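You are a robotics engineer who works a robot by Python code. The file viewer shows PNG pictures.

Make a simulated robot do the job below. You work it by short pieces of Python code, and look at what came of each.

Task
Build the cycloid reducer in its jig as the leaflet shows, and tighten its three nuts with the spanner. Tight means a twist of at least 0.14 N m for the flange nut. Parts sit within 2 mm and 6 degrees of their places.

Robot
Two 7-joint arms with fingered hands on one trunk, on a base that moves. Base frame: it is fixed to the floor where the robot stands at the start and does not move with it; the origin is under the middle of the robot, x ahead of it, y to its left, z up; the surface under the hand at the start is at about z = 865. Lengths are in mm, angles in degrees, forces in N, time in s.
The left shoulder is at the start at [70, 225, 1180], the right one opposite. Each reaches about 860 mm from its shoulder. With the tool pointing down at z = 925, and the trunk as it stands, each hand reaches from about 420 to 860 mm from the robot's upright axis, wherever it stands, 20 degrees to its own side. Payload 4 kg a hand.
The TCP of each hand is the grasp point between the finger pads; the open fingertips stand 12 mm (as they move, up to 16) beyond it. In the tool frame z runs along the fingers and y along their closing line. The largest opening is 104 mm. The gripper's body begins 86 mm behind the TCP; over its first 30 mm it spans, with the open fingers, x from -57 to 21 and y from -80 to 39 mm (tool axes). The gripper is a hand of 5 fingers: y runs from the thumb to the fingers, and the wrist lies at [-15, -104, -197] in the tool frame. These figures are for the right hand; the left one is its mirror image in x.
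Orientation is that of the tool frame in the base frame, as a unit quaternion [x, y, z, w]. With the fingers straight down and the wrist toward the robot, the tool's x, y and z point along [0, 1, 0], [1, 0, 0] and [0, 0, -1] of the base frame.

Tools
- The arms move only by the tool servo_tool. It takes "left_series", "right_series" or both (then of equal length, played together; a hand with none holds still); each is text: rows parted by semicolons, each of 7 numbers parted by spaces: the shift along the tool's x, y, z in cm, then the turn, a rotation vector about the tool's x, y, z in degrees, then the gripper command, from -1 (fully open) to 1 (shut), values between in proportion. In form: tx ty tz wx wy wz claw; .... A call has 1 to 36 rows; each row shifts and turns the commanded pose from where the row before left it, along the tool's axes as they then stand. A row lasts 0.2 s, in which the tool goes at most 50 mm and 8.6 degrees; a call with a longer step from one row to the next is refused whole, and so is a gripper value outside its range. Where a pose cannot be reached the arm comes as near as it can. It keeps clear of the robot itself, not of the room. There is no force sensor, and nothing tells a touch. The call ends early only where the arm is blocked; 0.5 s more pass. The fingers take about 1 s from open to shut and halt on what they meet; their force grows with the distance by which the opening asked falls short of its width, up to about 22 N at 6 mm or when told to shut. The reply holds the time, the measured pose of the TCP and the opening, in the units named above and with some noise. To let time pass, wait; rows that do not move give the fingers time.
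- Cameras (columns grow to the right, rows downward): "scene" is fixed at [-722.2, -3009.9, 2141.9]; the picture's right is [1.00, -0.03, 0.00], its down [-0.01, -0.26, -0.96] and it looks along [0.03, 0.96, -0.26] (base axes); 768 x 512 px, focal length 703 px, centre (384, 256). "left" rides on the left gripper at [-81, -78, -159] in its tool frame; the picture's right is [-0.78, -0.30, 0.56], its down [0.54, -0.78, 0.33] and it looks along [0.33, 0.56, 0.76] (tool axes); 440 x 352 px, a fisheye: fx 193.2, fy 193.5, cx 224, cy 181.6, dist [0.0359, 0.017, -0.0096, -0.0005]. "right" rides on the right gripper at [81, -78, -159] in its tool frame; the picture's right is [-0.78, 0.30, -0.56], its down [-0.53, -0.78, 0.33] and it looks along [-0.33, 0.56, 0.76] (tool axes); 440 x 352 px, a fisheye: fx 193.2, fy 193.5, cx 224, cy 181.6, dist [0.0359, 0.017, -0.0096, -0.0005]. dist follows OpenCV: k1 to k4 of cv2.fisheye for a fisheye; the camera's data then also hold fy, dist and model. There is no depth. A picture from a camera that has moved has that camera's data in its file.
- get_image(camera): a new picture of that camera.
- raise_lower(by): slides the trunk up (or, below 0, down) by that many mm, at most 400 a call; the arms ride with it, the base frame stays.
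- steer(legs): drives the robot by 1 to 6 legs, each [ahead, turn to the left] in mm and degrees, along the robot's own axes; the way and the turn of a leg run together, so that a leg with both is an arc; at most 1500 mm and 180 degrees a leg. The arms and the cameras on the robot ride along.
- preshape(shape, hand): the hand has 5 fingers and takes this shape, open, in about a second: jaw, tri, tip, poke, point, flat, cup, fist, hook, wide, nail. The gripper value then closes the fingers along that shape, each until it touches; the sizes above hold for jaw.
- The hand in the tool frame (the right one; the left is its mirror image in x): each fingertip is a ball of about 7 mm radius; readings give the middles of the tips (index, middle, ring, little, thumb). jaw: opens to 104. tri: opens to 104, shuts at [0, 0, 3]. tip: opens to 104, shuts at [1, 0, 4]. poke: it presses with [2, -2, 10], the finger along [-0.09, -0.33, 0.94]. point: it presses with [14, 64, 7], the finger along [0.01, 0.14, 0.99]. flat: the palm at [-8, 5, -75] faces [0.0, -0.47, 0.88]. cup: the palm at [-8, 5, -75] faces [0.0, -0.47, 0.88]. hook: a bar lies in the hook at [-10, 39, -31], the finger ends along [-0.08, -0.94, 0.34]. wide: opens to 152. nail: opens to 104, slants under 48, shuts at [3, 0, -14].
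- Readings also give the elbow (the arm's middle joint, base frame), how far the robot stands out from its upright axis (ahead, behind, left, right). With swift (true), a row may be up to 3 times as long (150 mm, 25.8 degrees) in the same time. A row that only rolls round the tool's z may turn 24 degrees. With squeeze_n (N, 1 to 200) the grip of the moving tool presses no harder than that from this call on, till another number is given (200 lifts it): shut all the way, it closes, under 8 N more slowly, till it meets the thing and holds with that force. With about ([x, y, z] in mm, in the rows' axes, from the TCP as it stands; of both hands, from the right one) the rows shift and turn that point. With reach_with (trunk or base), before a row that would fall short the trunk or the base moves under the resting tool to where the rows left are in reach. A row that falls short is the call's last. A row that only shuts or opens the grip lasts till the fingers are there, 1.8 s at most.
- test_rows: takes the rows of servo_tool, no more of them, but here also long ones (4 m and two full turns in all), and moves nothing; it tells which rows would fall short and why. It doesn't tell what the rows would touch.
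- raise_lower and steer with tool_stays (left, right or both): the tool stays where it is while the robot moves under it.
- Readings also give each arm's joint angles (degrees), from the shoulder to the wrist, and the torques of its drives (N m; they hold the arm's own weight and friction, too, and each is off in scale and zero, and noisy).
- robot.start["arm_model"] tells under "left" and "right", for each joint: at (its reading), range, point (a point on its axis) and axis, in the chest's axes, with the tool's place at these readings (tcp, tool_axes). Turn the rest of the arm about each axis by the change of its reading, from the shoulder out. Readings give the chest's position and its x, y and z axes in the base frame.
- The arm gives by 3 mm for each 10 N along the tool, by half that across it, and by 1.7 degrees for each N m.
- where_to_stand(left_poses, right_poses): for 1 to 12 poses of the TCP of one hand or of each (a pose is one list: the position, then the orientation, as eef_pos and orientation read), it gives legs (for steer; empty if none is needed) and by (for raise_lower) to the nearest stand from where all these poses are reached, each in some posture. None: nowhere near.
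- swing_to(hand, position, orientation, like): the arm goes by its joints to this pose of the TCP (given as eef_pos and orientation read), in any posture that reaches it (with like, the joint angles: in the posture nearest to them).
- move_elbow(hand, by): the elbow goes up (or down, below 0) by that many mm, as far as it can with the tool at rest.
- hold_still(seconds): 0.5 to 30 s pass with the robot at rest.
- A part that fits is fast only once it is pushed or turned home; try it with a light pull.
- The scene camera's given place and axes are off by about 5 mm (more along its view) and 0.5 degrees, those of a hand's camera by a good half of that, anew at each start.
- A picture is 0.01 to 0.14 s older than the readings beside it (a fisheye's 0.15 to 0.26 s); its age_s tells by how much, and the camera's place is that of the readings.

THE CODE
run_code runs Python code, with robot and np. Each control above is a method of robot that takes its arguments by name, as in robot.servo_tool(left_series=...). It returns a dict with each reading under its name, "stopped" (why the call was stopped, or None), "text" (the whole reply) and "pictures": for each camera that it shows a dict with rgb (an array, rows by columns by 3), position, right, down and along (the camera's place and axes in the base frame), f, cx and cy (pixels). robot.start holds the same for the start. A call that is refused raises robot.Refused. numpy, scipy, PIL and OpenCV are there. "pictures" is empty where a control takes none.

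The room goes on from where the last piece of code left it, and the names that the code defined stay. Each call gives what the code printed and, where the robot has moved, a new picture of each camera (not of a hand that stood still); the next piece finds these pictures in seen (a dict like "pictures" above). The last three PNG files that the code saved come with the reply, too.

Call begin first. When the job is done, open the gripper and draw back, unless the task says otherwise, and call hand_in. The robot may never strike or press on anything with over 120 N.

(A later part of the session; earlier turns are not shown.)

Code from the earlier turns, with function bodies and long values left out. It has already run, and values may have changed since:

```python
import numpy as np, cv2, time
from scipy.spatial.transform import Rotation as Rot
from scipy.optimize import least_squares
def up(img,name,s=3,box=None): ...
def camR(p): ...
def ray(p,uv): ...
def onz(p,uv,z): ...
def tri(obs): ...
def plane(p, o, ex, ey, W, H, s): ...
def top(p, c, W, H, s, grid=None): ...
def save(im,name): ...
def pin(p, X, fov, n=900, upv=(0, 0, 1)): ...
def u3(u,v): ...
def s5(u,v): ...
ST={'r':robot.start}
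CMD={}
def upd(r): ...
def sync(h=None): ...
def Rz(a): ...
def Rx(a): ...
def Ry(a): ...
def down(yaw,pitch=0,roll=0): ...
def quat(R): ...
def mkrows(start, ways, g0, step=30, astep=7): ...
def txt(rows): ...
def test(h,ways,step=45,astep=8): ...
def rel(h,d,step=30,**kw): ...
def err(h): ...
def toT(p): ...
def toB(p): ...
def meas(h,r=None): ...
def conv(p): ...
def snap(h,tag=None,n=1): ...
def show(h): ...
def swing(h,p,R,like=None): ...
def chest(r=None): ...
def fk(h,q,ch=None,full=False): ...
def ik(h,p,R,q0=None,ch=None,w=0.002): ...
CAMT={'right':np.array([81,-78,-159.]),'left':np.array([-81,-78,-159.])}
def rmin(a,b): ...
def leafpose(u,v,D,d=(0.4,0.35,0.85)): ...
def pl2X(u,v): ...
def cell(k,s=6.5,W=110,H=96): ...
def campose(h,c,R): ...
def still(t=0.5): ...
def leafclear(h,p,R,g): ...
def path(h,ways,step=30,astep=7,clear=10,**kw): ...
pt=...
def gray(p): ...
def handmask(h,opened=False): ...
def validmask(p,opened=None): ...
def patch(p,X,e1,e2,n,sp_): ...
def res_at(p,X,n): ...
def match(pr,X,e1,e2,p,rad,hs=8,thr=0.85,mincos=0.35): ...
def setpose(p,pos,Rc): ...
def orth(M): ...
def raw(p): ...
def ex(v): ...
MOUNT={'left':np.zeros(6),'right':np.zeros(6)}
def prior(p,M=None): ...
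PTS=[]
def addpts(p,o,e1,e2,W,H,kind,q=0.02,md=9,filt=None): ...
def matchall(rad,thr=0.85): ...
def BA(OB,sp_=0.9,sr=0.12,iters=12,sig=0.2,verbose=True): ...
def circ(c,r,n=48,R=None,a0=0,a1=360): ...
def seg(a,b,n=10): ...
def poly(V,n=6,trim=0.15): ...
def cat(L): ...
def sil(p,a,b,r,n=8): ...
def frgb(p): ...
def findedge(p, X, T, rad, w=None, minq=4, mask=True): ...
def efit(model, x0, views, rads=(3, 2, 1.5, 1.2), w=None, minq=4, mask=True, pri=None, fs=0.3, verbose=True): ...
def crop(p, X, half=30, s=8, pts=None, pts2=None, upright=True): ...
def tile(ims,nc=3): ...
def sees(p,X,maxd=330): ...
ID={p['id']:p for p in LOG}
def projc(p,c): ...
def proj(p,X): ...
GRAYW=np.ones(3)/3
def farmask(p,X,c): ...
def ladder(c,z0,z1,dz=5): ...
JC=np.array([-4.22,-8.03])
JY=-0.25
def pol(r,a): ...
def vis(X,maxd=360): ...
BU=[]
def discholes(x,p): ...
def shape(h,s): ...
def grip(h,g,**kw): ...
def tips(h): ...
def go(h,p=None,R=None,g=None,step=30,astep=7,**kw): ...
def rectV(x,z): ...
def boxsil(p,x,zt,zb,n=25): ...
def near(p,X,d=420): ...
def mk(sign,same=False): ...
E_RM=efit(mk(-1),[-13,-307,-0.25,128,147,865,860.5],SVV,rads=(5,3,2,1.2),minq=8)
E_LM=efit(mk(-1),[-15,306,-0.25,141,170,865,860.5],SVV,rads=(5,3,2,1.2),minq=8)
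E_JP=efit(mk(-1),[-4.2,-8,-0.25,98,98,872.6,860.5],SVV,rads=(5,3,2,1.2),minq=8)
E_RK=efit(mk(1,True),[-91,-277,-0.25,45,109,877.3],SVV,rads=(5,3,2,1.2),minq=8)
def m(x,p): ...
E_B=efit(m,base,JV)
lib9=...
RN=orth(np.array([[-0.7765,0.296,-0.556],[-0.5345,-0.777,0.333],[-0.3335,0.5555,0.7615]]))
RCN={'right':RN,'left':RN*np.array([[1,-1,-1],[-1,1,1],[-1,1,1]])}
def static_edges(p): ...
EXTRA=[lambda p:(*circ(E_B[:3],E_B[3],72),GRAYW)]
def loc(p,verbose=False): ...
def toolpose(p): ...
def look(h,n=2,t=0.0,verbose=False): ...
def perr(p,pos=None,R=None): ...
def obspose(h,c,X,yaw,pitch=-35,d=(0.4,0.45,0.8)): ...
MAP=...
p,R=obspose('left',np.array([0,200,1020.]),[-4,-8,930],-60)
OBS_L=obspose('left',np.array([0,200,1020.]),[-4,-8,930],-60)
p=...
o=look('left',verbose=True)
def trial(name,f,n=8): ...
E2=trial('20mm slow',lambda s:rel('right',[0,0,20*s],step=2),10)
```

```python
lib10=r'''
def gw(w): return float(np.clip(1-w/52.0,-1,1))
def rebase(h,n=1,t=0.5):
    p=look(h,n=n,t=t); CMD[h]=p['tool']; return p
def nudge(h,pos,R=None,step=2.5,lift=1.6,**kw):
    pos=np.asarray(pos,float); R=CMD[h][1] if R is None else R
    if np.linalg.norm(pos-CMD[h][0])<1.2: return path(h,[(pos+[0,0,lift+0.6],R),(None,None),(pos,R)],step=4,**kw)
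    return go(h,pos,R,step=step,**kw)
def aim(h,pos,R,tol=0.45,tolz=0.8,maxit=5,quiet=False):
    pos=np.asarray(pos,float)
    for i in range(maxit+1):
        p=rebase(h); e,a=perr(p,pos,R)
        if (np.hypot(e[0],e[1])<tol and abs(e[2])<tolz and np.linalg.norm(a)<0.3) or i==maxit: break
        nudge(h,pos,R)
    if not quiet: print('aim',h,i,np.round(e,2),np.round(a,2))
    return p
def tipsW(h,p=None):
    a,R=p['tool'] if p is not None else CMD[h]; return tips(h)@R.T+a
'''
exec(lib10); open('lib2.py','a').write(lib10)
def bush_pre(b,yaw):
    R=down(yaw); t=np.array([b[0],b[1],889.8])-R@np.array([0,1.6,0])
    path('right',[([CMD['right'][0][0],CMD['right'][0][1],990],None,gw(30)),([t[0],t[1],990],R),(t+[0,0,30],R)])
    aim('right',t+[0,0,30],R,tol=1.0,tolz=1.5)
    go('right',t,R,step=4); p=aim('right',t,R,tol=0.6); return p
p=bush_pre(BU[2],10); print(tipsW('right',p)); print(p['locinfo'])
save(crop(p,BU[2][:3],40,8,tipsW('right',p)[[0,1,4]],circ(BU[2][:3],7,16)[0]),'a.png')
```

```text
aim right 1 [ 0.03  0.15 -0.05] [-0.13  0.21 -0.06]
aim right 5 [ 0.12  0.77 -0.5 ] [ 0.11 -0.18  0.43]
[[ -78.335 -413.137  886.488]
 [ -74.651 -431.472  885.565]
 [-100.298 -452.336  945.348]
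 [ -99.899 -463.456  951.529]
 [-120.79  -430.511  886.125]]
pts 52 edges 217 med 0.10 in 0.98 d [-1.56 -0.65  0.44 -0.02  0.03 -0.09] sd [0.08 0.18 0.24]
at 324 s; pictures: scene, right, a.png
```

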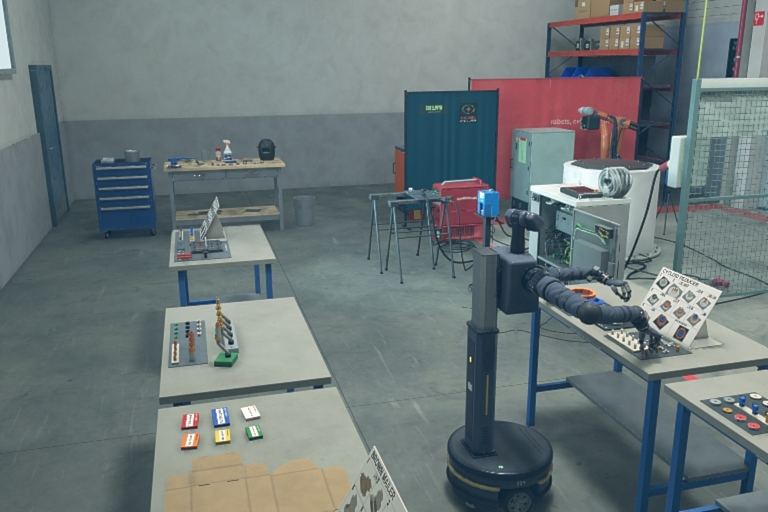

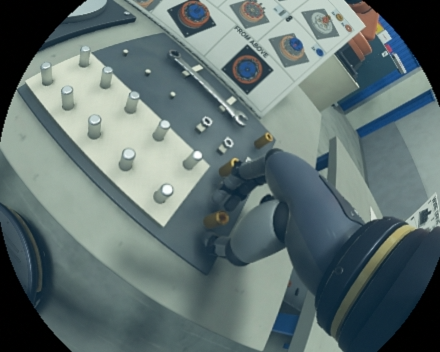

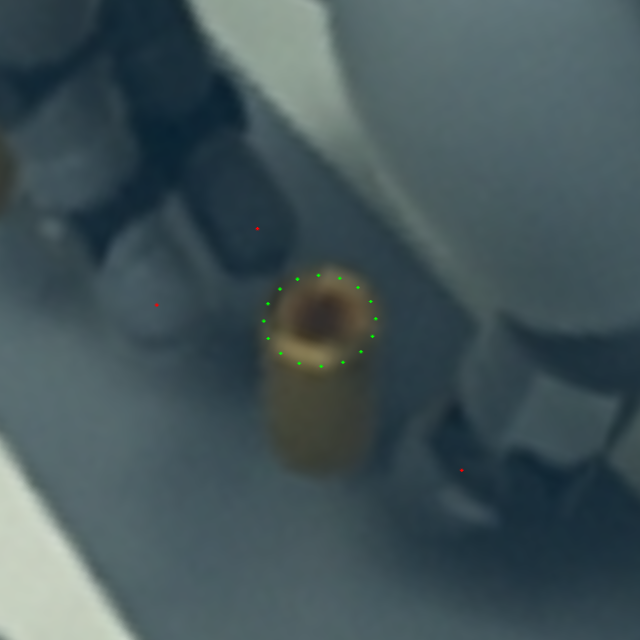

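```python
lib11=r'''
def aim(h,pos,R,tol=0.45,tolz=0.8,tola=0.6,maxit=5,quiet=False):
    pos=np.asarray(pos,float)
    for i in range(maxit+1):
        p=rebase(h); e,a=perr(p,pos,R); ra=np.linalg.norm(a)<tola
        if (np.hypot(e[0],e[1])<tol and abs(e[2])<tolz and ra) or i==maxit: break
        nudge(h,pos,None if ra else R)
    if not quiet: print('aim',h,i,np.round(e,2),np.round(a,2))
    return p
'''
exec(lib11); open('lib2.py','a').write(lib11)
grip('right',1,squeeze_n=7); still(); show('right'); print(tips('right'))
grip('right',1,squeeze_n=12); p1=look('right',t=0.5); show('right'); print(tips('right'))
rel('right',[0,0,25],step=6); p2=look('right',t=0.5); show('right'); print(tips('right'))
a,R=p2['tool']
save(tile([crop(p1,BU[2][:3],40,7,tipsW('right',p1)[[0,1,4]],circ(BU[2][:3],7,16)[0]),crop(p2,BU[2][:3]+[0,0,25],40,7,tipsW('right',p2)[[0,1,4]],circ(a+R@[0,1.6,-3.5],7,16)[0])],2),'a.png')
```

```text
right pos [ -96.2 -425.6  889.4] err [1.61 0.52 0.1 ] [-0.03 -0.07  0.06] open 4.5 q [46.0, 84.1, -59.8, 107.2, 71.4, -42.1, 17.2] t 326.1
[[  8.   10.7   4.1]
 [ -8.3   8.2   4.4]
 [-24.   -7.5 -61.1]
 [-36.5  -8.2 -67.2]
 [  0.1 -12.8   2.9]]
right pos [ -96.3 -425.8  889.1] err [ 1.56  0.32 -0.2 ] [0.05 0.01 0.06] open 4.9 q [46.0, 84.1, -59.8, 107.2, 71.4, -42.1, 17.2] t 327.3
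[[  9.3   9.4   3.8]
 [ -7.8   7.6   4.5]
 [-25.3  -4.  -65.3]
 [-36.8  -4.6 -70.2]
 [  1.2 -11.8   3.6]]
right pos [ -97.  -426.6  914.3] err [ 0.84 -0.53 -0.  ] [0.05 0.01 0.06] open 4.8 q [47.8, 85.4, -57.9, 108.5, 74.1, -45.3, 16.1] t 329.2
[[  9.3   9.4   3.8]
 [ -7.8   7.6   4.5]
 [-25.3  -4.  -65.3]
 [-36.8  -4.6 -70.2]
 [  1.2 -11.8   3.6]]
at 329 s; pictures: scene, right, a.png
```

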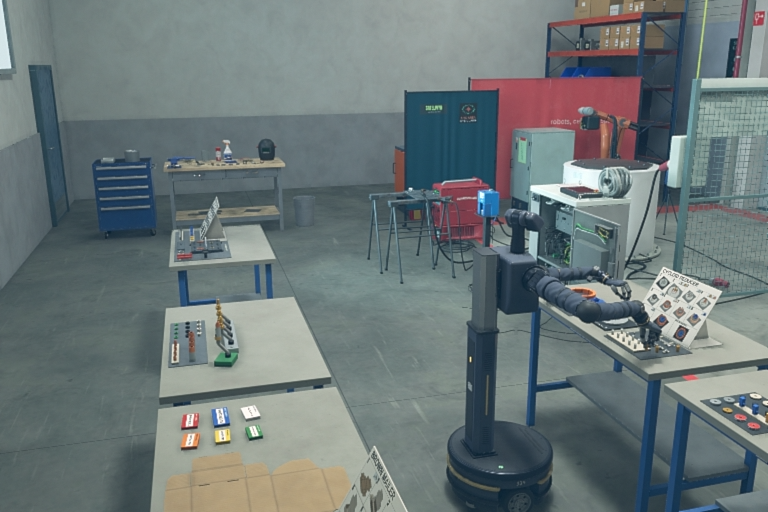

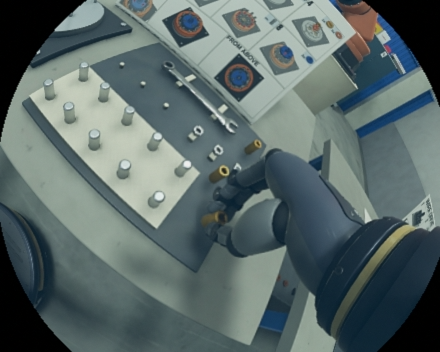

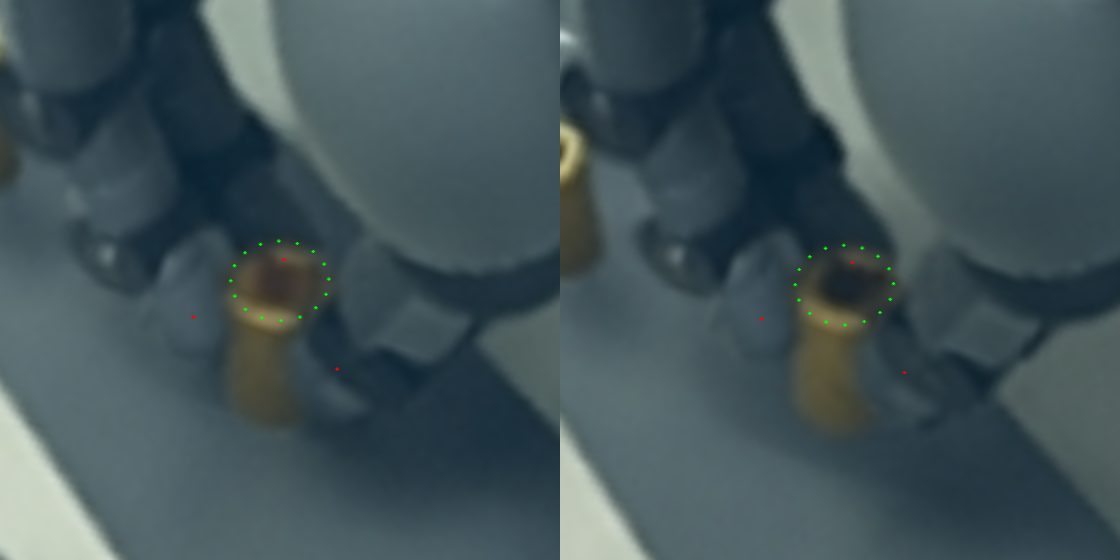

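```python
STUDS=[JC+pol(32,a+JY) for a in (270,30,150)]; print(STUDS)
R=down(10); s=STUDS[0]
path('right',[([*CMD['right'][0][:2],990],None),([s[0],s[1],990],R),([s[0],s[1],967],R)])
p=rebase('right',n=2); o=look('left')
a,R=p['tool']; c=a+R@[0,1.6,10]
save(tile([crop(p,c,35,9,None,circ(a+R@[0,1.6,-3.5],7,16)[0]),crop(o,c,35,9,circ(a+R@[0,1.6,24.5],7,16)[0],circ(a+R@[0,1.6,-3.5],7,16)[0])],2),'a.png')
```

```text
[array([ -4.36, -40.03]), array([23.562,  7.849]), array([-31.863,   8.091])]
at 334 s; pictures: scene, right, a.png
```

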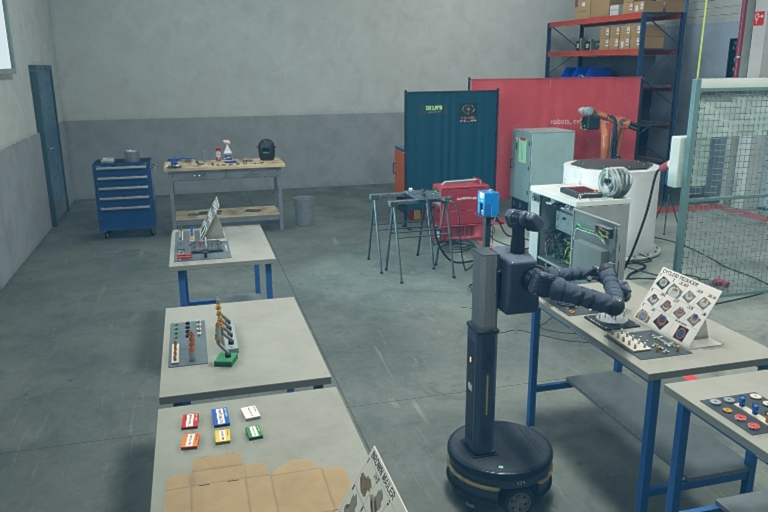

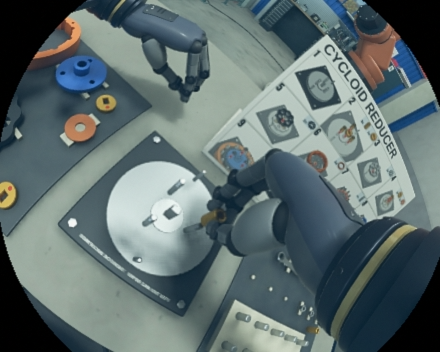

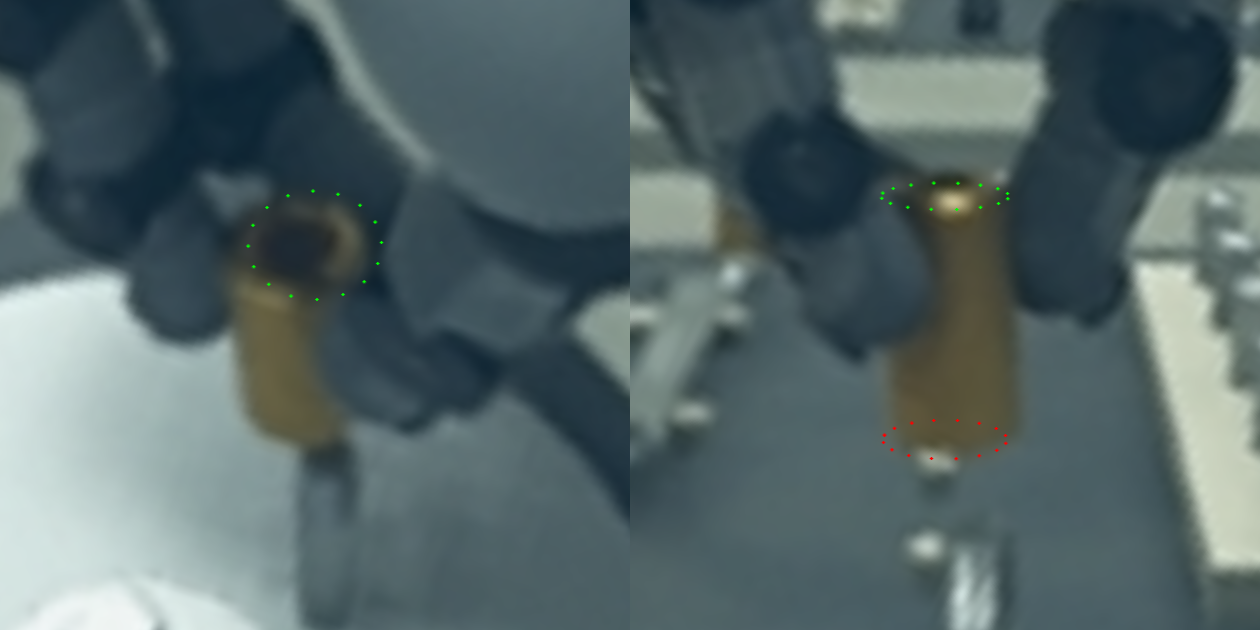

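```python
lib12=r'''
def capsules(h,p,which=(0,1,4)):
    a,R=p['tool']; T=np.array(p['r'][h+'_fingertips']); C=[]
    for k in which:
        t=T[k]; sg=-1 if k==4 else 1
        m=t+np.array([0,sg*10,-16.]); e=m+np.array([0,sg*8,-28.])
        C+=[(a+R@t,a+R@m,8.8),(a+R@m,a+R@e,10.5)]
    return C
def unocc(p,X,C):
    ok=np.ones(len(X),bool); D=X-p['position']; L=np.linalg.norm(D,axis=1); D=D/L[:,None]
    for a,b,r in C:
        for s in np.linspace(0,1,7):
            c=a+(b-a)*s-p['position']; t=D@c; d=np.linalg.norm(c-t[:,None]*D,axis=1); ok&=~((d<r)&(t<L+2))
    return ok
def tiltR(x): return Rot.from_rotvec(np.radians([x[0],x[1],0])).as_matrix()
def cylmodel(r,H,C,w=None,top=True,rin=None):
    def m(x,p):
        R=tiltR(x[3:5]); b=np.array(x[:3]); t=b+R[:,2]*H
        X1,T1=sil(p,b+R[:,2]*1.5,t-R[:,2]*1.5,r,14); X2,T2=circ(b,r,28,R); X3,T3=circ(t,r,28,R)
        v=p['position']-b; up_=np.sign(v@R[:,2]); v=v-(v@R[:,2])*R[:,2]; v/=np.linalg.norm(v)
        L=[(X1,T1),(X2,T2),(X3,T3)]; U=[np.ones(len(X1),bool),(X2-b)@v*up_>0.2*r,((X3-t)@v<-0.2*r)&top]
        X,T=cat(L); return X,T,w,np.concatenate(U)&unocc(p,X,C)
    return m
def ov(model,x,views,c,half=30,s=9):
    ims=[]
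    for p in views:
        m=model(x,p); u=m[3] if len(m)>3 else np.ones(len(m[0]),bool); ims.append(crop(p,c,half,s,m[0][u],None))
    return ims
'''
exec(lib12); open('lib2.py','a').write(lib12)
C=capsules('right',p); m=cylmodel(7,28,C,None)
x=efit(m,[*(a+R@[0,1,24.5]),0,0],[p,o],rads=(3,2,1.5,1.2),mask=False,pri=[3,3,3,8,8],minq=3)
print(R.T@(x[:3]-a)); print(tips('right'))
save(tile(ov(m,x,[p,o],c),2),'a.png')
```

```text
fit [ -1.66 -38.42 944.22   0.6    4.43] sd [0.14 0.18 0.11 0.58 0.65] n 64 med 0.18 in 0.89
[ 2.969  0.541 22.876]
[[  9.6  10.7   3.8]
 [ -9.    3.4   2.6]
 [-25.3  -4.  -65.3]
 [-36.8  -4.6 -70.2]
 [  0.6 -11.7   2.4]]
at 334 s; pictures: a.png
```

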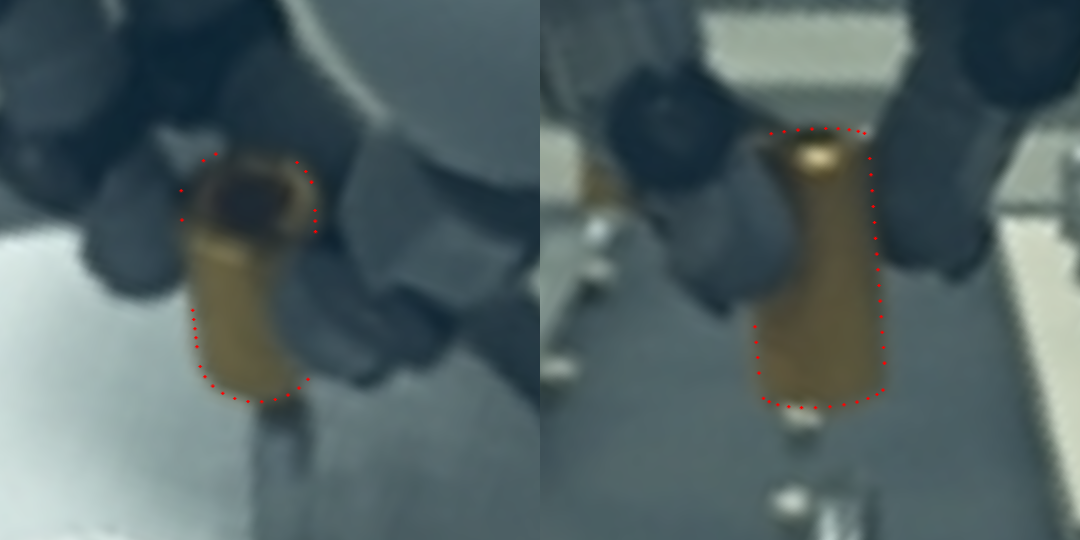

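```python
lib13=r'''
def correct(h,ptool,pp,Rp,pt,Rt,rot=True,step=3):
    # move so that the part (pp,Rp) comes to (pt,Rt)
    a,R=ptool; D=Rt@Rp.T if rot else np.eye(3); CMD[h]=(a,R)
    return nudge(h,np.asarray(pt,float)+D@(a-np.asarray(pp,float)),D@R,step=step)
def fitcyl(h,oh,r,H,loc0,w=None,which=(0,1,4),top=True,verbose=True,rads=(3,2,1.5,1.2),pri=(3,3,3,8,8)):
    # loc0: (bottom centre in tool frame, axis in tool frame)
    p=rebase(h,n=2); o=look(oh); a,R=p['tool']; ax=R@loc0[1]; t=np.degrees(Rot.from_matrix(rmin(np.array([0,0,1.]),ax)).as_rotvec())
    m=cylmodel(r,H,capsules(h,p,which),w,top); x=efit(m,[*(a+R@loc0[0]),t[0],t[1]],[p,o],rads=rads,mask=False,pri=pri,minq=3,verbose=verbose)
    return x,(R.T@(x[:3]-a),R.T@tiltR(x[3:5])[:,2]),p,o,m
'''
exec(lib13); open('lib2.py','a').write(lib13)
L0=(R.T@(x[:3]-a),R.T@tiltR(x[3:5])[:,2])
correct('right',p['tool'],x[:3],tiltR(x[3:5]),[*s,936],np.eye(3))
x,L0,p,o,m=fitcyl('right','left',7,28,L0); print(L0,x[:2]-s,tips('right')[[0,1,4]].tolist())
save(tile(ov(m,x,[p,o],x[:3]+[0,0,5]),2),'a.png')
```

```text
fit [ -5.49 -39.32 936.19   1.86   0.52] sd [0.15 0.22 0.11 0.65 0.57] n 61 med 0.15 in 0.90
(array([ 4.014,  0.205, 22.399]), array([-0.057,  0.073, -0.996])) [-1.131  0.708] [[9.5, 9.6, 3.8], [-8.3, 5.5, 1.8], [0.7, -10.8, 2.8]]
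at 336 s; pictures: scene, right, a.png
```

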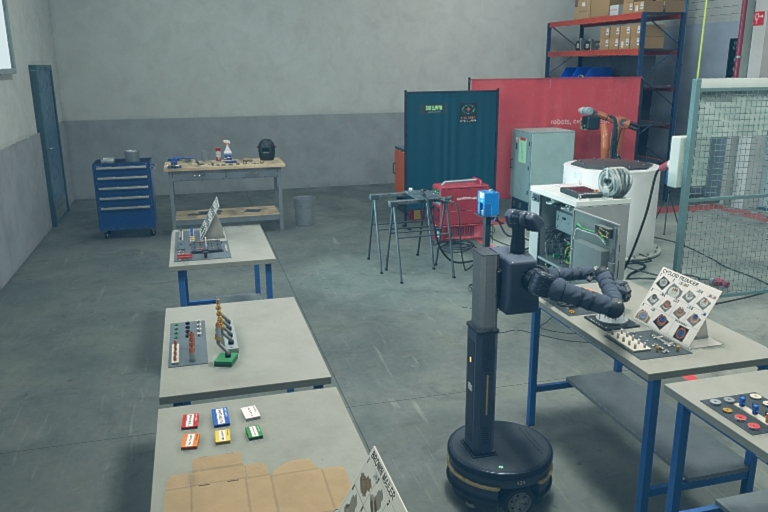

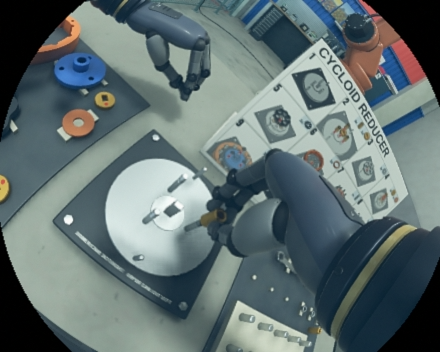

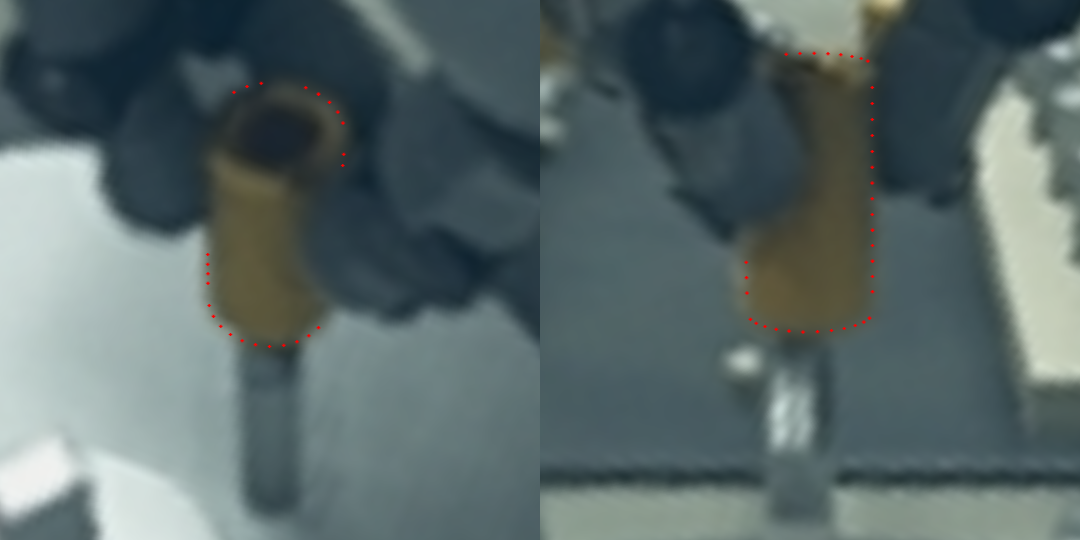

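```python
for i in range(3):
    correct('right',p['tool'],x[:3],tiltR(x[3:5]),[*s,935],np.eye(3),rot=np.hypot(x[3],x[4])>2.5)
    x,L0,p,o,m=fitcyl('right','left',7,28,L0); print(L0,x[:2]-s)
    if np.linalg.norm(x[:2]-s)<0.55: break
go('right',CMD['right'][0]+[*(s-x[:2]),928-x[2]],step=1.5)
x,L1,p,o,m=fitcyl('right','left',7,28,L0); print(L1,x[:2]-s,tips('right')[[0,1,4]].tolist())
save(tile(ov(m,x,[p,o],x[:3]+[0,0,5]),2),'a.png')
```

```text
fit [ -4.12 -40.25 933.6   -0.2    0.7 ] sd [0.15 0.17 0.13 0.61 0.56] n 69 med 0.21 in 0.83
(array([ 3.185,  0.324, 22.562]), array([-0.022,  0.081, -0.996])) [ 0.237 -0.216]
fit [ -4.4  -40.1  928.65   2.76  -0.1 ] sd [0.15 0.2  0.12 0.64 0.55] n 62 med 0.16 in 0.85
(array([ 2.887,  0.429, 22.628]), array([-0.07 ,  0.059, -0.996])) [-0.044 -0.068] [[9.1, 9.3, 4.1], [-10.4, 5.2, 2.9], [0.7, -10.8, 2.8]]
at 338 s; pictures: scene, right, a.png
```

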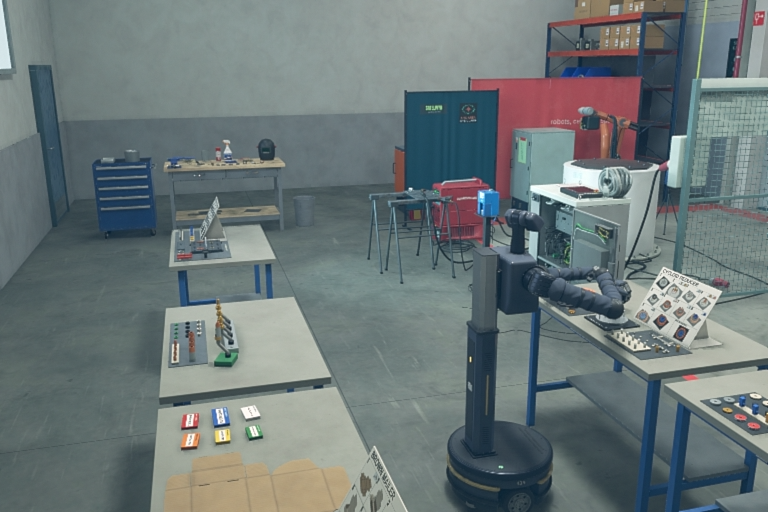

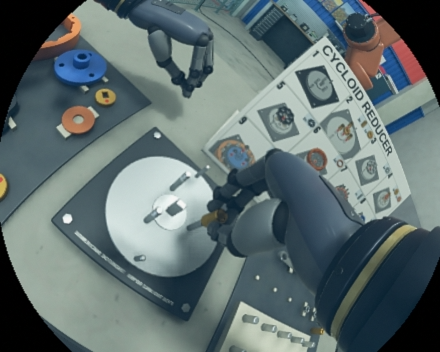

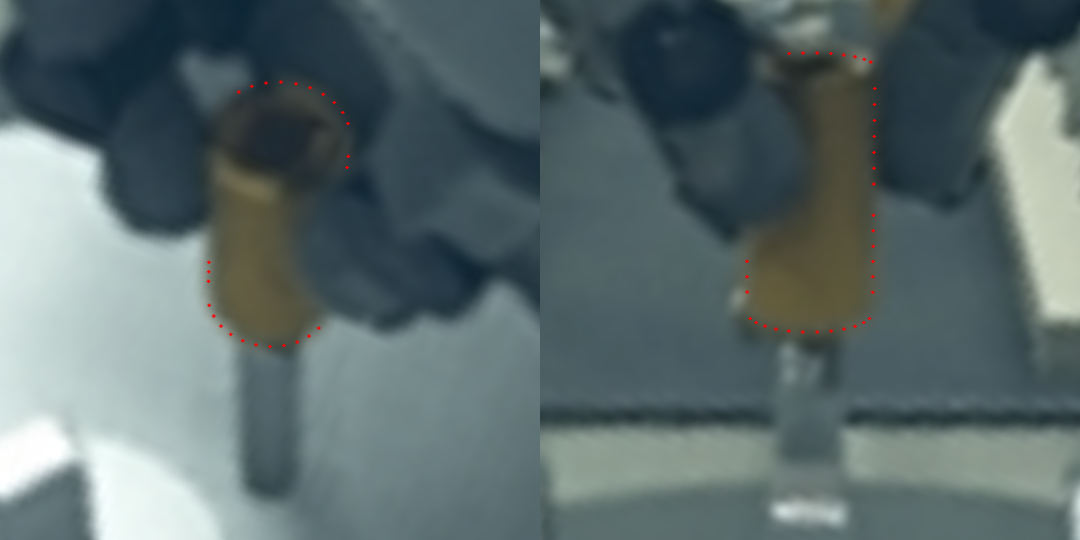

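```python
def descend(h,dz,stage=10,step=2.0,lim=1.8):
    tgt=CMD[h][0].copy(); n=int(np.ceil(dz/stage))
    for i in range(n):
        tgt=tgt-[0,0,dz/n]; go(h,tgt,step=step); p=look(h,n=1,t=0.5); e,a=perr(p); print('  down z %.1f'%p['tool'][0][2],np.round(e,1),np.round(a,1),ST['r'][h+'_opening'])
        if e[2]>lim or np.linalg.norm(a)>1.2: print('RESIST'); return False
    return True
ok=descend('right',x[2]-888.0)
o=look('left'); p=look('right')
im=[crop(p,[*s,905],30,9),crop(o,[*s,905],30,9)]
save(tile(im,2),'a.png'); print(tips('right'))
```

```text
down z 943.5 [ 0.6 -0.2  0.4] [ 0.  0. -0.] 4.7
  down z 936.3 [-0.2  0.   1.3] [-0.  0. -0.] 4.4
  down z 928.2 [ 0.  -0.4  1.3] [-0.  0. -0.] 4.3
  down z 919.0 [-0.1 -0.4  0.3] [-0.  0. -0.] 4.4
  down z 912.1 [ 0.3 -0.5  1.5] [ 0.1 -0.   0.1] 4.3
[[  9.   10.7   4.8]
 [ -9.2   3.9   2.9]
 [-24.8  -4.3 -66.3]
 [-36.8  -4.6 -70.2]
 [  1.1 -10.3   3.3]]
at 347 s; pictures: scene, right, a.png
```

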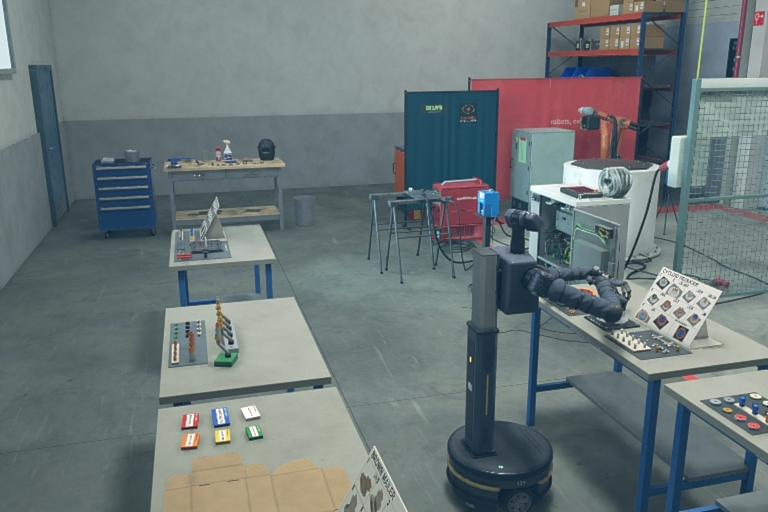

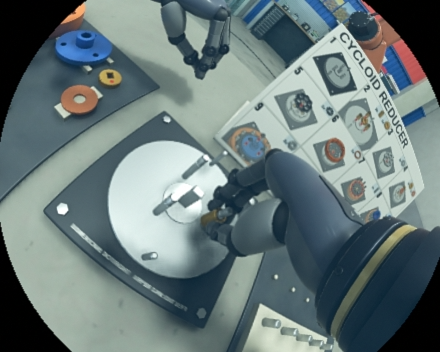

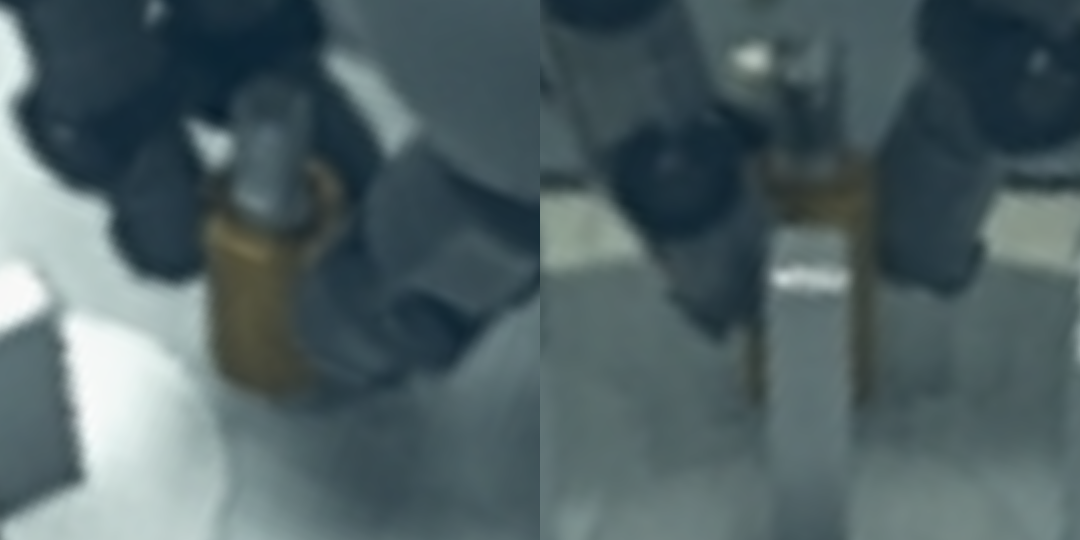

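```python
grip('right',gw(24)); still(); rel('right',[0,0,50],step=8); p=look('right',t=0.5); im=[crop(p,[*s,905],30,7)]
p=bush_pre(BU[1],10); im.append(crop(p,BU[1][:3],30,7,tipsW('right',p)[[0,1,4]],circ(BU[1][:3],7,16)[0]))
grip('right',1,squeeze_n=6); still(); show('right'); print(tips('right')[[0,1,4]].tolist())
rel('right',[0,0,25],step=6); p=look('right',t=0.5); print(tips('right')[[0,1,4]].tolist()); a,R=p['tool']
im.append(crop(p,BU[1][:3]+[0,0,25],30,7,tipsW('right',p)[[0,1,4]],circ(a+R@[0,1.6,-3.5],7,16)[0]))
save(tile(im,3),'a.png')
```

```text
aim right 2 [-0.78 -0.06 -0.12] [ 0.05 -0.03  0.13]
aim right 1 [ 0.17 -0.36 -0.39] [ 0.01  0.01 -0.35]
right pos [ -31.1 -407.9  889. ] err [-0.06  0.96 -0.41] [-0.01 -0.01 -0.13] open 6.2 q [53.4, 71.2, -60.7, 96.1, 68.9, -49.5, 15.8] t 363.9
[[9.2, 8.0, 3.4], [-9.6, 7.9, 3.8], [0.1, -13.8, 3.1]]
[[9.2, 8.0, 3.4], [-9.6, 7.9, 3.8], [0.1, -13.8, 3.1]]
at 366 s; pictures: scene, right, a.png
```

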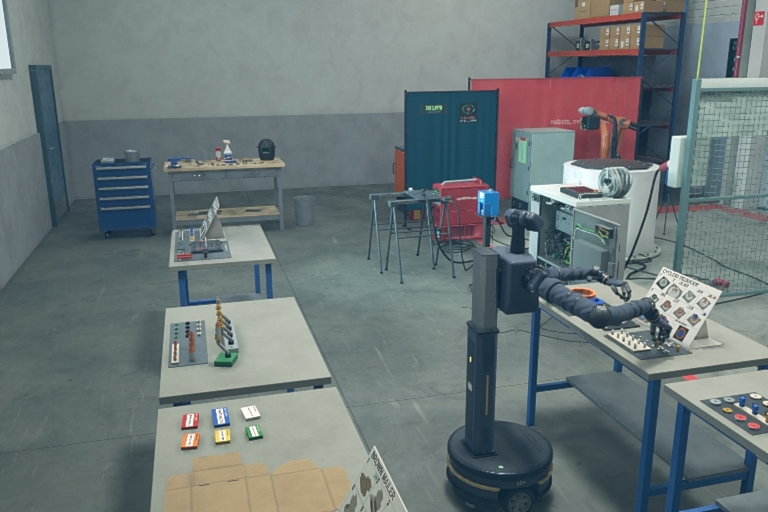

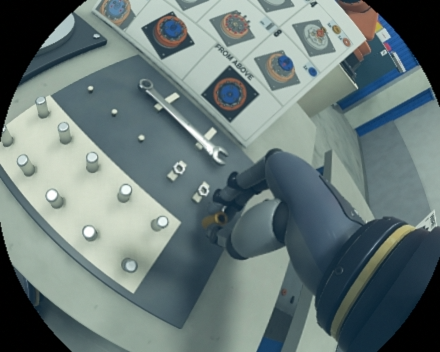

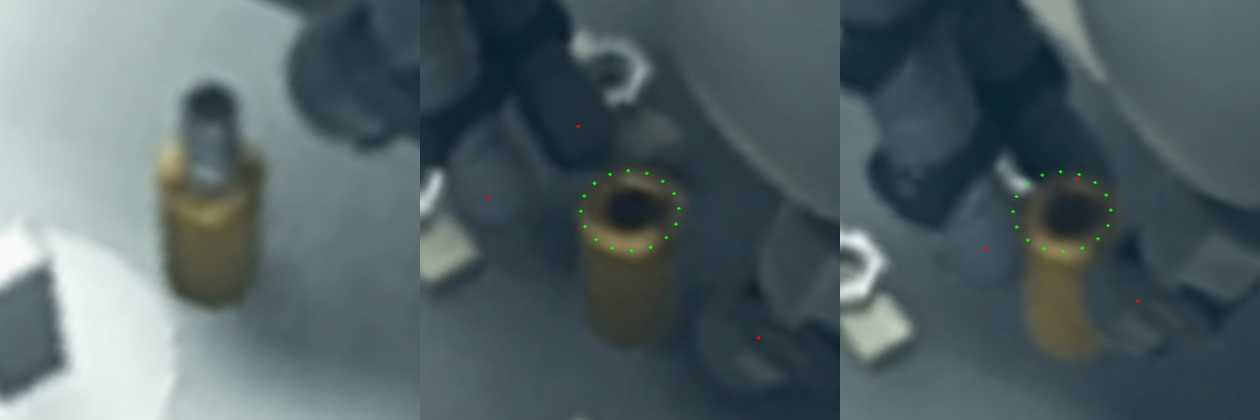

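```python
def bush_hover(s,yaw):
    R=down(yaw)
    path('right',[([*CMD['right'][0][:2],990],None),([s[0],s[1],990],R),([s[0],s[1],966],R)])
    L0=(np.array([0,0,24.]),np.array([0,0,-1.]))
    x,L0,p,o,m=fitcyl('right','left',7,28,L0,rads=(4,3,2,1.5,1.2)); print(L0,tips('right')[[0,1,4]].tolist())
    ims=ov(m,x,[p,o],x[:3]+[0,0,5],25,7)
    for i in range(5):
        correct('right',p['tool'],x[:3],tiltR(x[3:5]),[*s,936],np.eye(3),rot=np.hypot(x[3],x[4])>2.5)
        x,L0,p,o,m=fitcyl('right','left',7,28,L0); print(L0,x[:2]-s)
        if np.linalg.norm(x[:2]-s)<0.55 and np.hypot(x[3],x[4])<3: break
    else: raise RuntimeError('no converge')
    go('right',CMD['right'][0]+[*(s-x[:2]),928-x[2]],step=1.5)
    x,L1,p,o,m=fitcyl('right','left',7,28,L0); print(L1,x[:2]-s,tips('right')[[0,1,4]].tolist())
    save(tile(ims+ov(m,x,[p,o],x[:3]+[0,0,5],25,7),4),'a.png'); return x
s=STUDS[1]; x=bush_hover(s,70)
```

```text
fit [ 24.83   6.24 940.11  -3.98   3.79] sd [0.14 0.2  0.2  0.73 0.74] n 49 med 0.21 in 0.65
(array([ 0.113, -1.515, 24.147]), array([-0.043,  0.09 , -0.995])) [[9.2, 8.0, 3.4], [-9.6, 7.9, 3.8], [0.1, -13.8, 3.1]]
fit [ 23.08   8.48 938.36   2.57  -1.69] sd [0.14 0.23 0.13 0.72 0.67] n 47 med 0.21 in 0.91
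(array([ 0.48 , -1.227, 22.846]), array([-0.033,  0.038, -0.999])) [-0.482  0.627]
fit [ 22.81   7.71 936.28  -1.08  -0.04] sd [0.15 0.21 0.11 0.69 0.67] n 46 med 0.15 in 0.85
(array([ 0.649, -1.542, 22.462]), array([-0.026,  0.054, -0.998])) [-0.753 -0.137]
fit [ 23.34   7.94 935.68  -1.05  -0.42] sd [0.14 0.21 0.12 0.72 0.67] n 48 med 0.17 in 0.81
(array([ 0.409, -1.492, 22.637]), array([-0.02 ,  0.051, -0.998])) [-0.218  0.092]
fit [ 23.66   8.36 927.28   2.36  -0.12] sd [0.14 0.2  0.14 0.67 0.8 ] n 46 med 0.19 in 0.80
(array([ 0.423, -1.215, 23.087]), array([-0.046, -0.002, -0.999])) [0.097 0.511] [[9.2, 8.0, 3.4], [-9.6, 7.9, 3.8], [-0.1, -13.9, 3.4]]
at 377 s; pictures: scene, right, a.png
```

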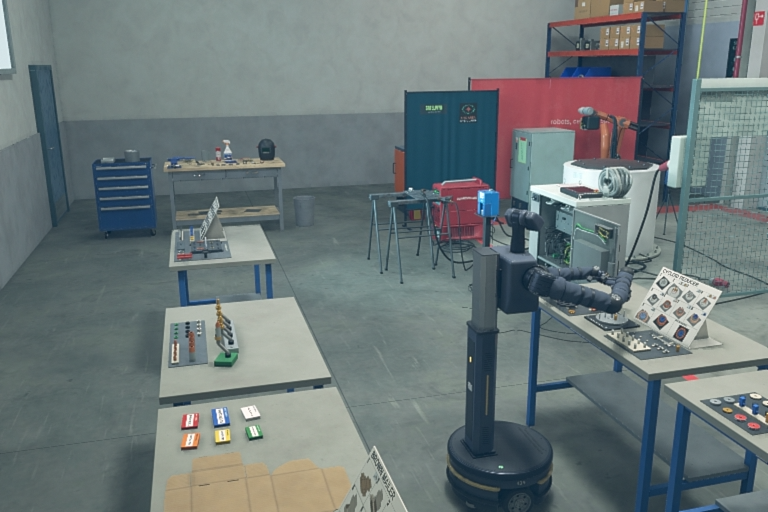

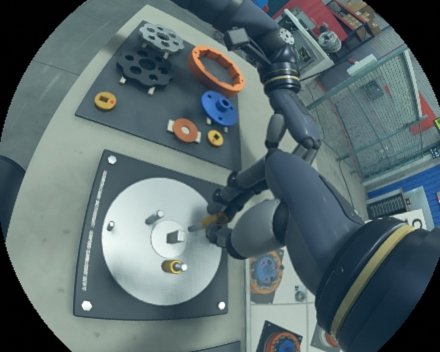

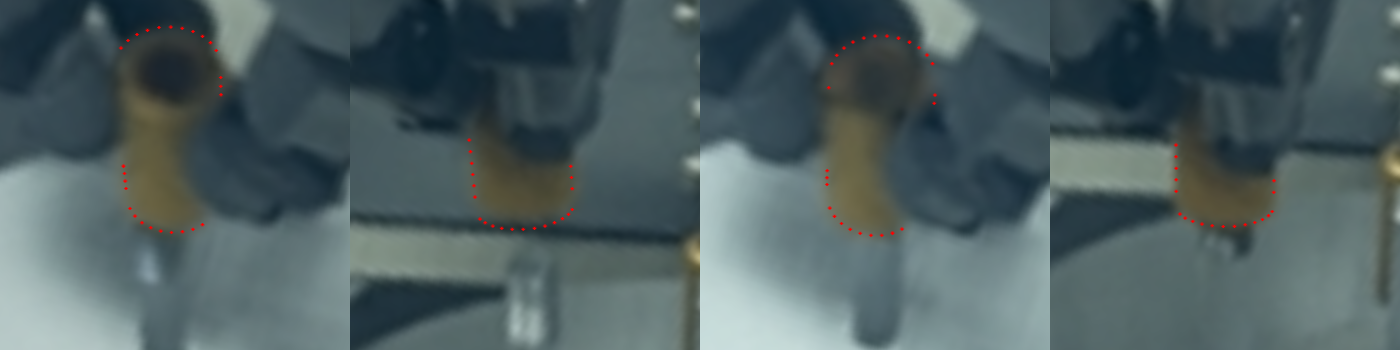

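```python
ok=descend('right',x[2]-888.0)
assert ok
grip('right',gw(24)); still(); rel('right',[0,0,50],step=8); p=look('right',t=0.5); save(crop(p,[*JC,905],60,5),'b.png')
p=bush_pre(BU[0],10)
grip('right',1,squeeze_n=6); still(); show('right'); print(tips('right')[[0,1,4]].tolist())
assert 3<ST['r']['right_opening']<10
rel('right',[0,0,25],step=6)
s=STUDS[2]; x=bush_hover(s,60)
```

```text
down z 940.3 [-0.5 -0.8 -0.3] [-0.  0. -0.] 5.7
  down z 930.8 [-1.1 -0.9  0.1] [ 0.  -0.1 -0. ] 5.7
  down z 920.9 [-0.7 -1.  -0. ] [ 0.  -0.1 -0. ] 6.3
  down z 910.8 [-1.  -1.2 -0.3] [ 0.  -0.1 -0. ] 6.3
aim right 1 [-0.17  0.02  0.25] [-0.02  0.33  0.29]
aim right 1 [-0.26  0.13 -0.22] [-0.16 -0.12 -0.23]
right pos [  63.1 -428.5  889.9] err [0.63 0.72 0.32] [ 0.08  0.04 -0.1 ] open 3.8 q [61.6, 55.5, -59.9, 69.9, 73.3, -53.1, -0.4] t 400.5
[[9.1, 5.5, 5.0], [-8.2, 9.6, 4.3], [-0.1, -12.5, 3.2]]
fit [-29.93   6.1  943.95  -3.36   0.58] sd [0.14 0.32 0.13 0.93 0.73] n 40 med 0.16 in 0.80
(array([-1.074, -0.553, 23.268]), array([ 0.022,  0.056, -0.998])) [[9.1, 5.5, 5.0], [-8.2, 9.6, 4.3], [-0.1, -12.5, 3.2]]
fit [-32.99   8.93 937.03  -0.14  -0.12] sd [0.18 0.3  0.14 0.84 0.78] n 41 med 0.18 in 0.76
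(array([-0.994, -0.823, 22.665]), array([ 0.027,  0.054, -0.998])) [-1.126  0.84 ]
fit [-32.67   7.41 935.65  -0.84   2.43] sd [0.17 0.29 0.13 0.82 0.83] n 41 med 0.13 in 0.76
(array([-0.706, -1.534, 22.664]), array([-0.005,  0.086, -0.996])) [-0.809 -0.682]
fit [-30.71   9.06 935.19  -0.26  -0.47] sd [0.18 0.31 0.16 0.86 0.86] n 40 med 0.25 in 0.85
(array([-0.845, -1.376, 23.042]), array([ 0.004,  0.089, -0.996])) [1.152 0.968]
fit [-31.25   8.43 936.18   0.2   -1.79] sd [0.19 0.28 0.14 0.81 0.83] n 42 med 0.28 in 0.74
(array([-1.214, -1.054, 22.811]), array([ 0.02 ,  0.071, -0.997])) [0.61  0.335]
fit [-31.89   7.85 935.69   0.57  -2.52] sd [0.2  0.32 0.14 0.89 0.83] n 42 med 0.28 in 0.76
(array([-1.295, -0.808, 22.829]), array([ 0.028,  0.058, -0.998])) [-0.03  -0.242]
fit [-31.77   8.13 927.9    3.45  -2.55] sd [0.17 0.33 0.15 0.89 0.77] n 38 med 0.18 in 0.87
(array([-0.67 ,  0.072, 22.847]), array([ 0.003,  0.015, -1.   ])) [0.09  0.036] [[10.3, 6.0, 4.9], [-8.2, 9.6, 4.3], [0.4, -13.1, 2.6]]
at 415 s; pictures: scene, right, b.png, a.png
```

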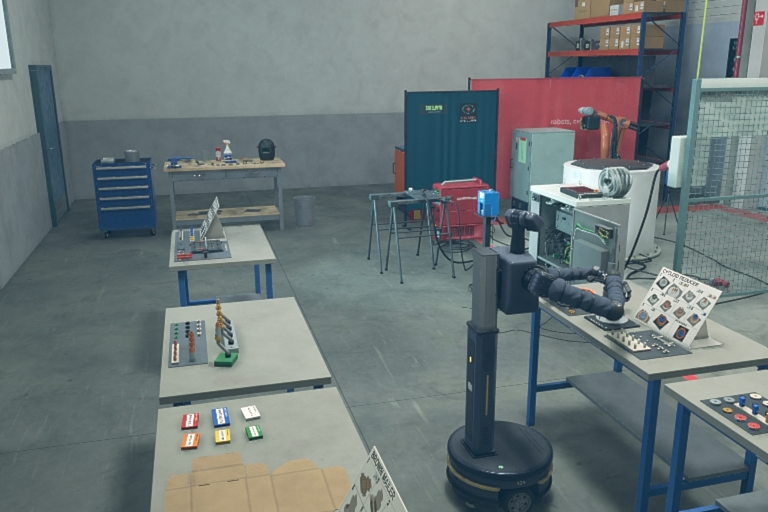

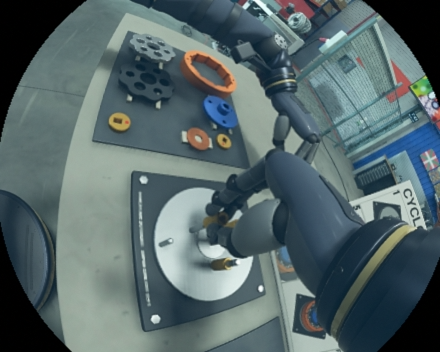

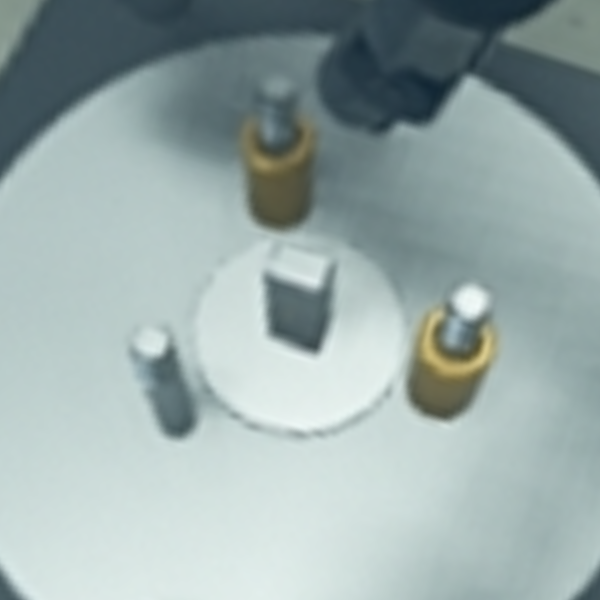

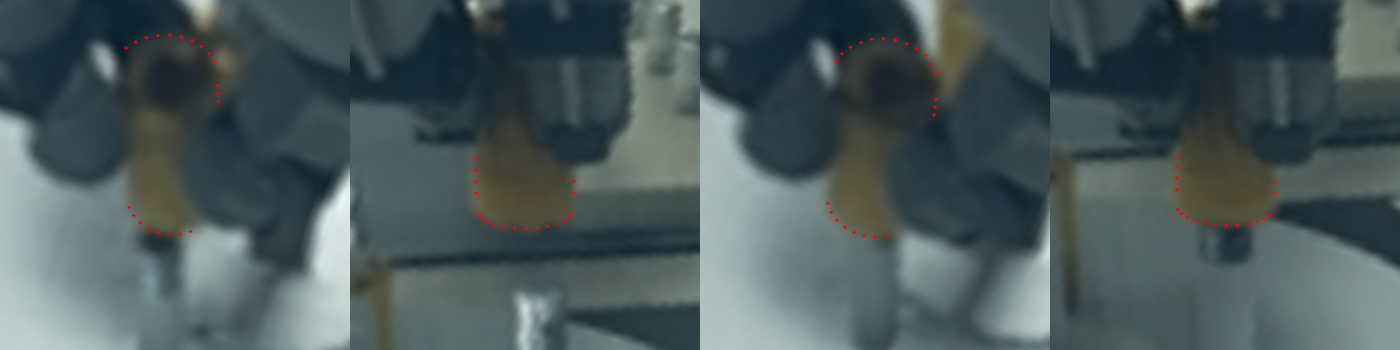

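```python
ok=descend('right',x[2]-888.0)
assert ok
grip('right',gw(24)); still(); rel('right',[0,0,60],step=8)
path('left',[(OBS_L[0]+[-20,40,60],None),([-30,260,1000],down(0))])
p,R=campose('right',[-110,0,1040],down(0,-18,-18)); print(p); go('right',p,R,g=1.0); pt=look('right',n=6,t=0.5)
go('right',[-60,-250,1020],down(20))
CV=[]
for c,y in (((-125,190,1075),0),((-170,140,1085),-10),((-110,110,1085),-40),((60,190,1075),0),((20,130,1085),0),((40,220,1085),-50)):
    p,R=campose('left',c,down(y)); go('left',p,R); CV.append(look('left',n=3,t=0.5))
save(top(pt,[-92,-8,872.6],200,30,7),'a.png')
save(tile([top(CV[0],[-129,168,875.3],60,60,8,10),top(CV[3],[67,179,875.3],60,60,8,10)],2),'b.png')
```

```text
down z 942.7 [-1.2  0.7  2. ] [ 0.1 -0.2 -0. ] 3.6
RESIST
Traceback (most recent call last):
  File "code40", line 3, in <module>
    assert ok
           ^^
AssertionError
at 417 s; pictures: scene, right
```

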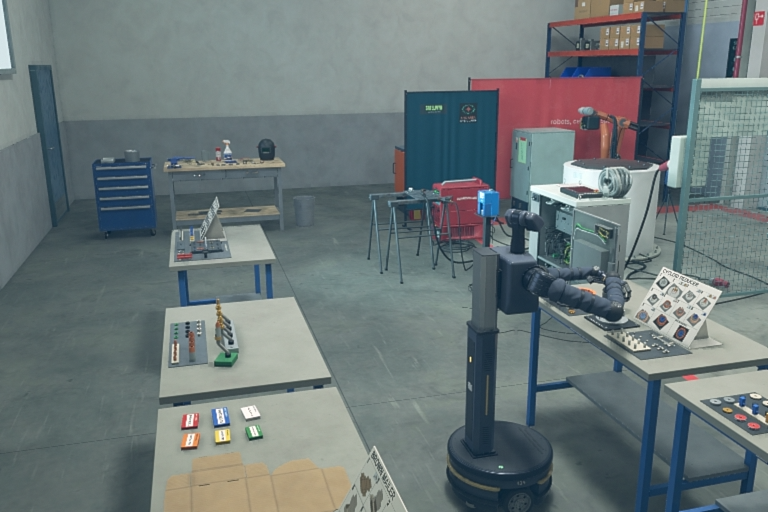

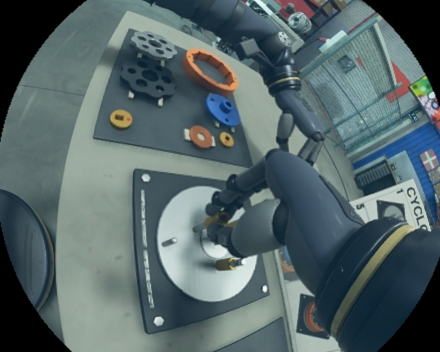

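```python
x,L1,p,o,m=fitcyl('right','left',7,28,(np.array([-0.8,-0.5,22.8]),np.array([0,0.03,-1.]))); print(L1,x[:2]-s,tips('right')[[0,1,4]].tolist(),ST['r']['right_joint torques'])
save(tile(ov(m,x,[p,o],x[:3]+[0,0,5],25,9),2),'a.png')
```

```text
fit [-31.75   7.83 920.42  -0.55  -3.89] sd [0.15 0.39 0.16 1.11 0.86] n 35 med 0.10 in 0.83
(array([-2.123, -0.149, 22.381]), array([ 0.056,  0.067, -0.996])) [ 0.116 -0.265] [[10.3, 6.0, 4.9], [-8.7, 9.9, 4.6], [0.5, -11.9, 2.1]] [18.87, -1.12, 9.34, 2.76, 0.16, -0.03, 0.35]
at 417 s; pictures: scene, a.png
```

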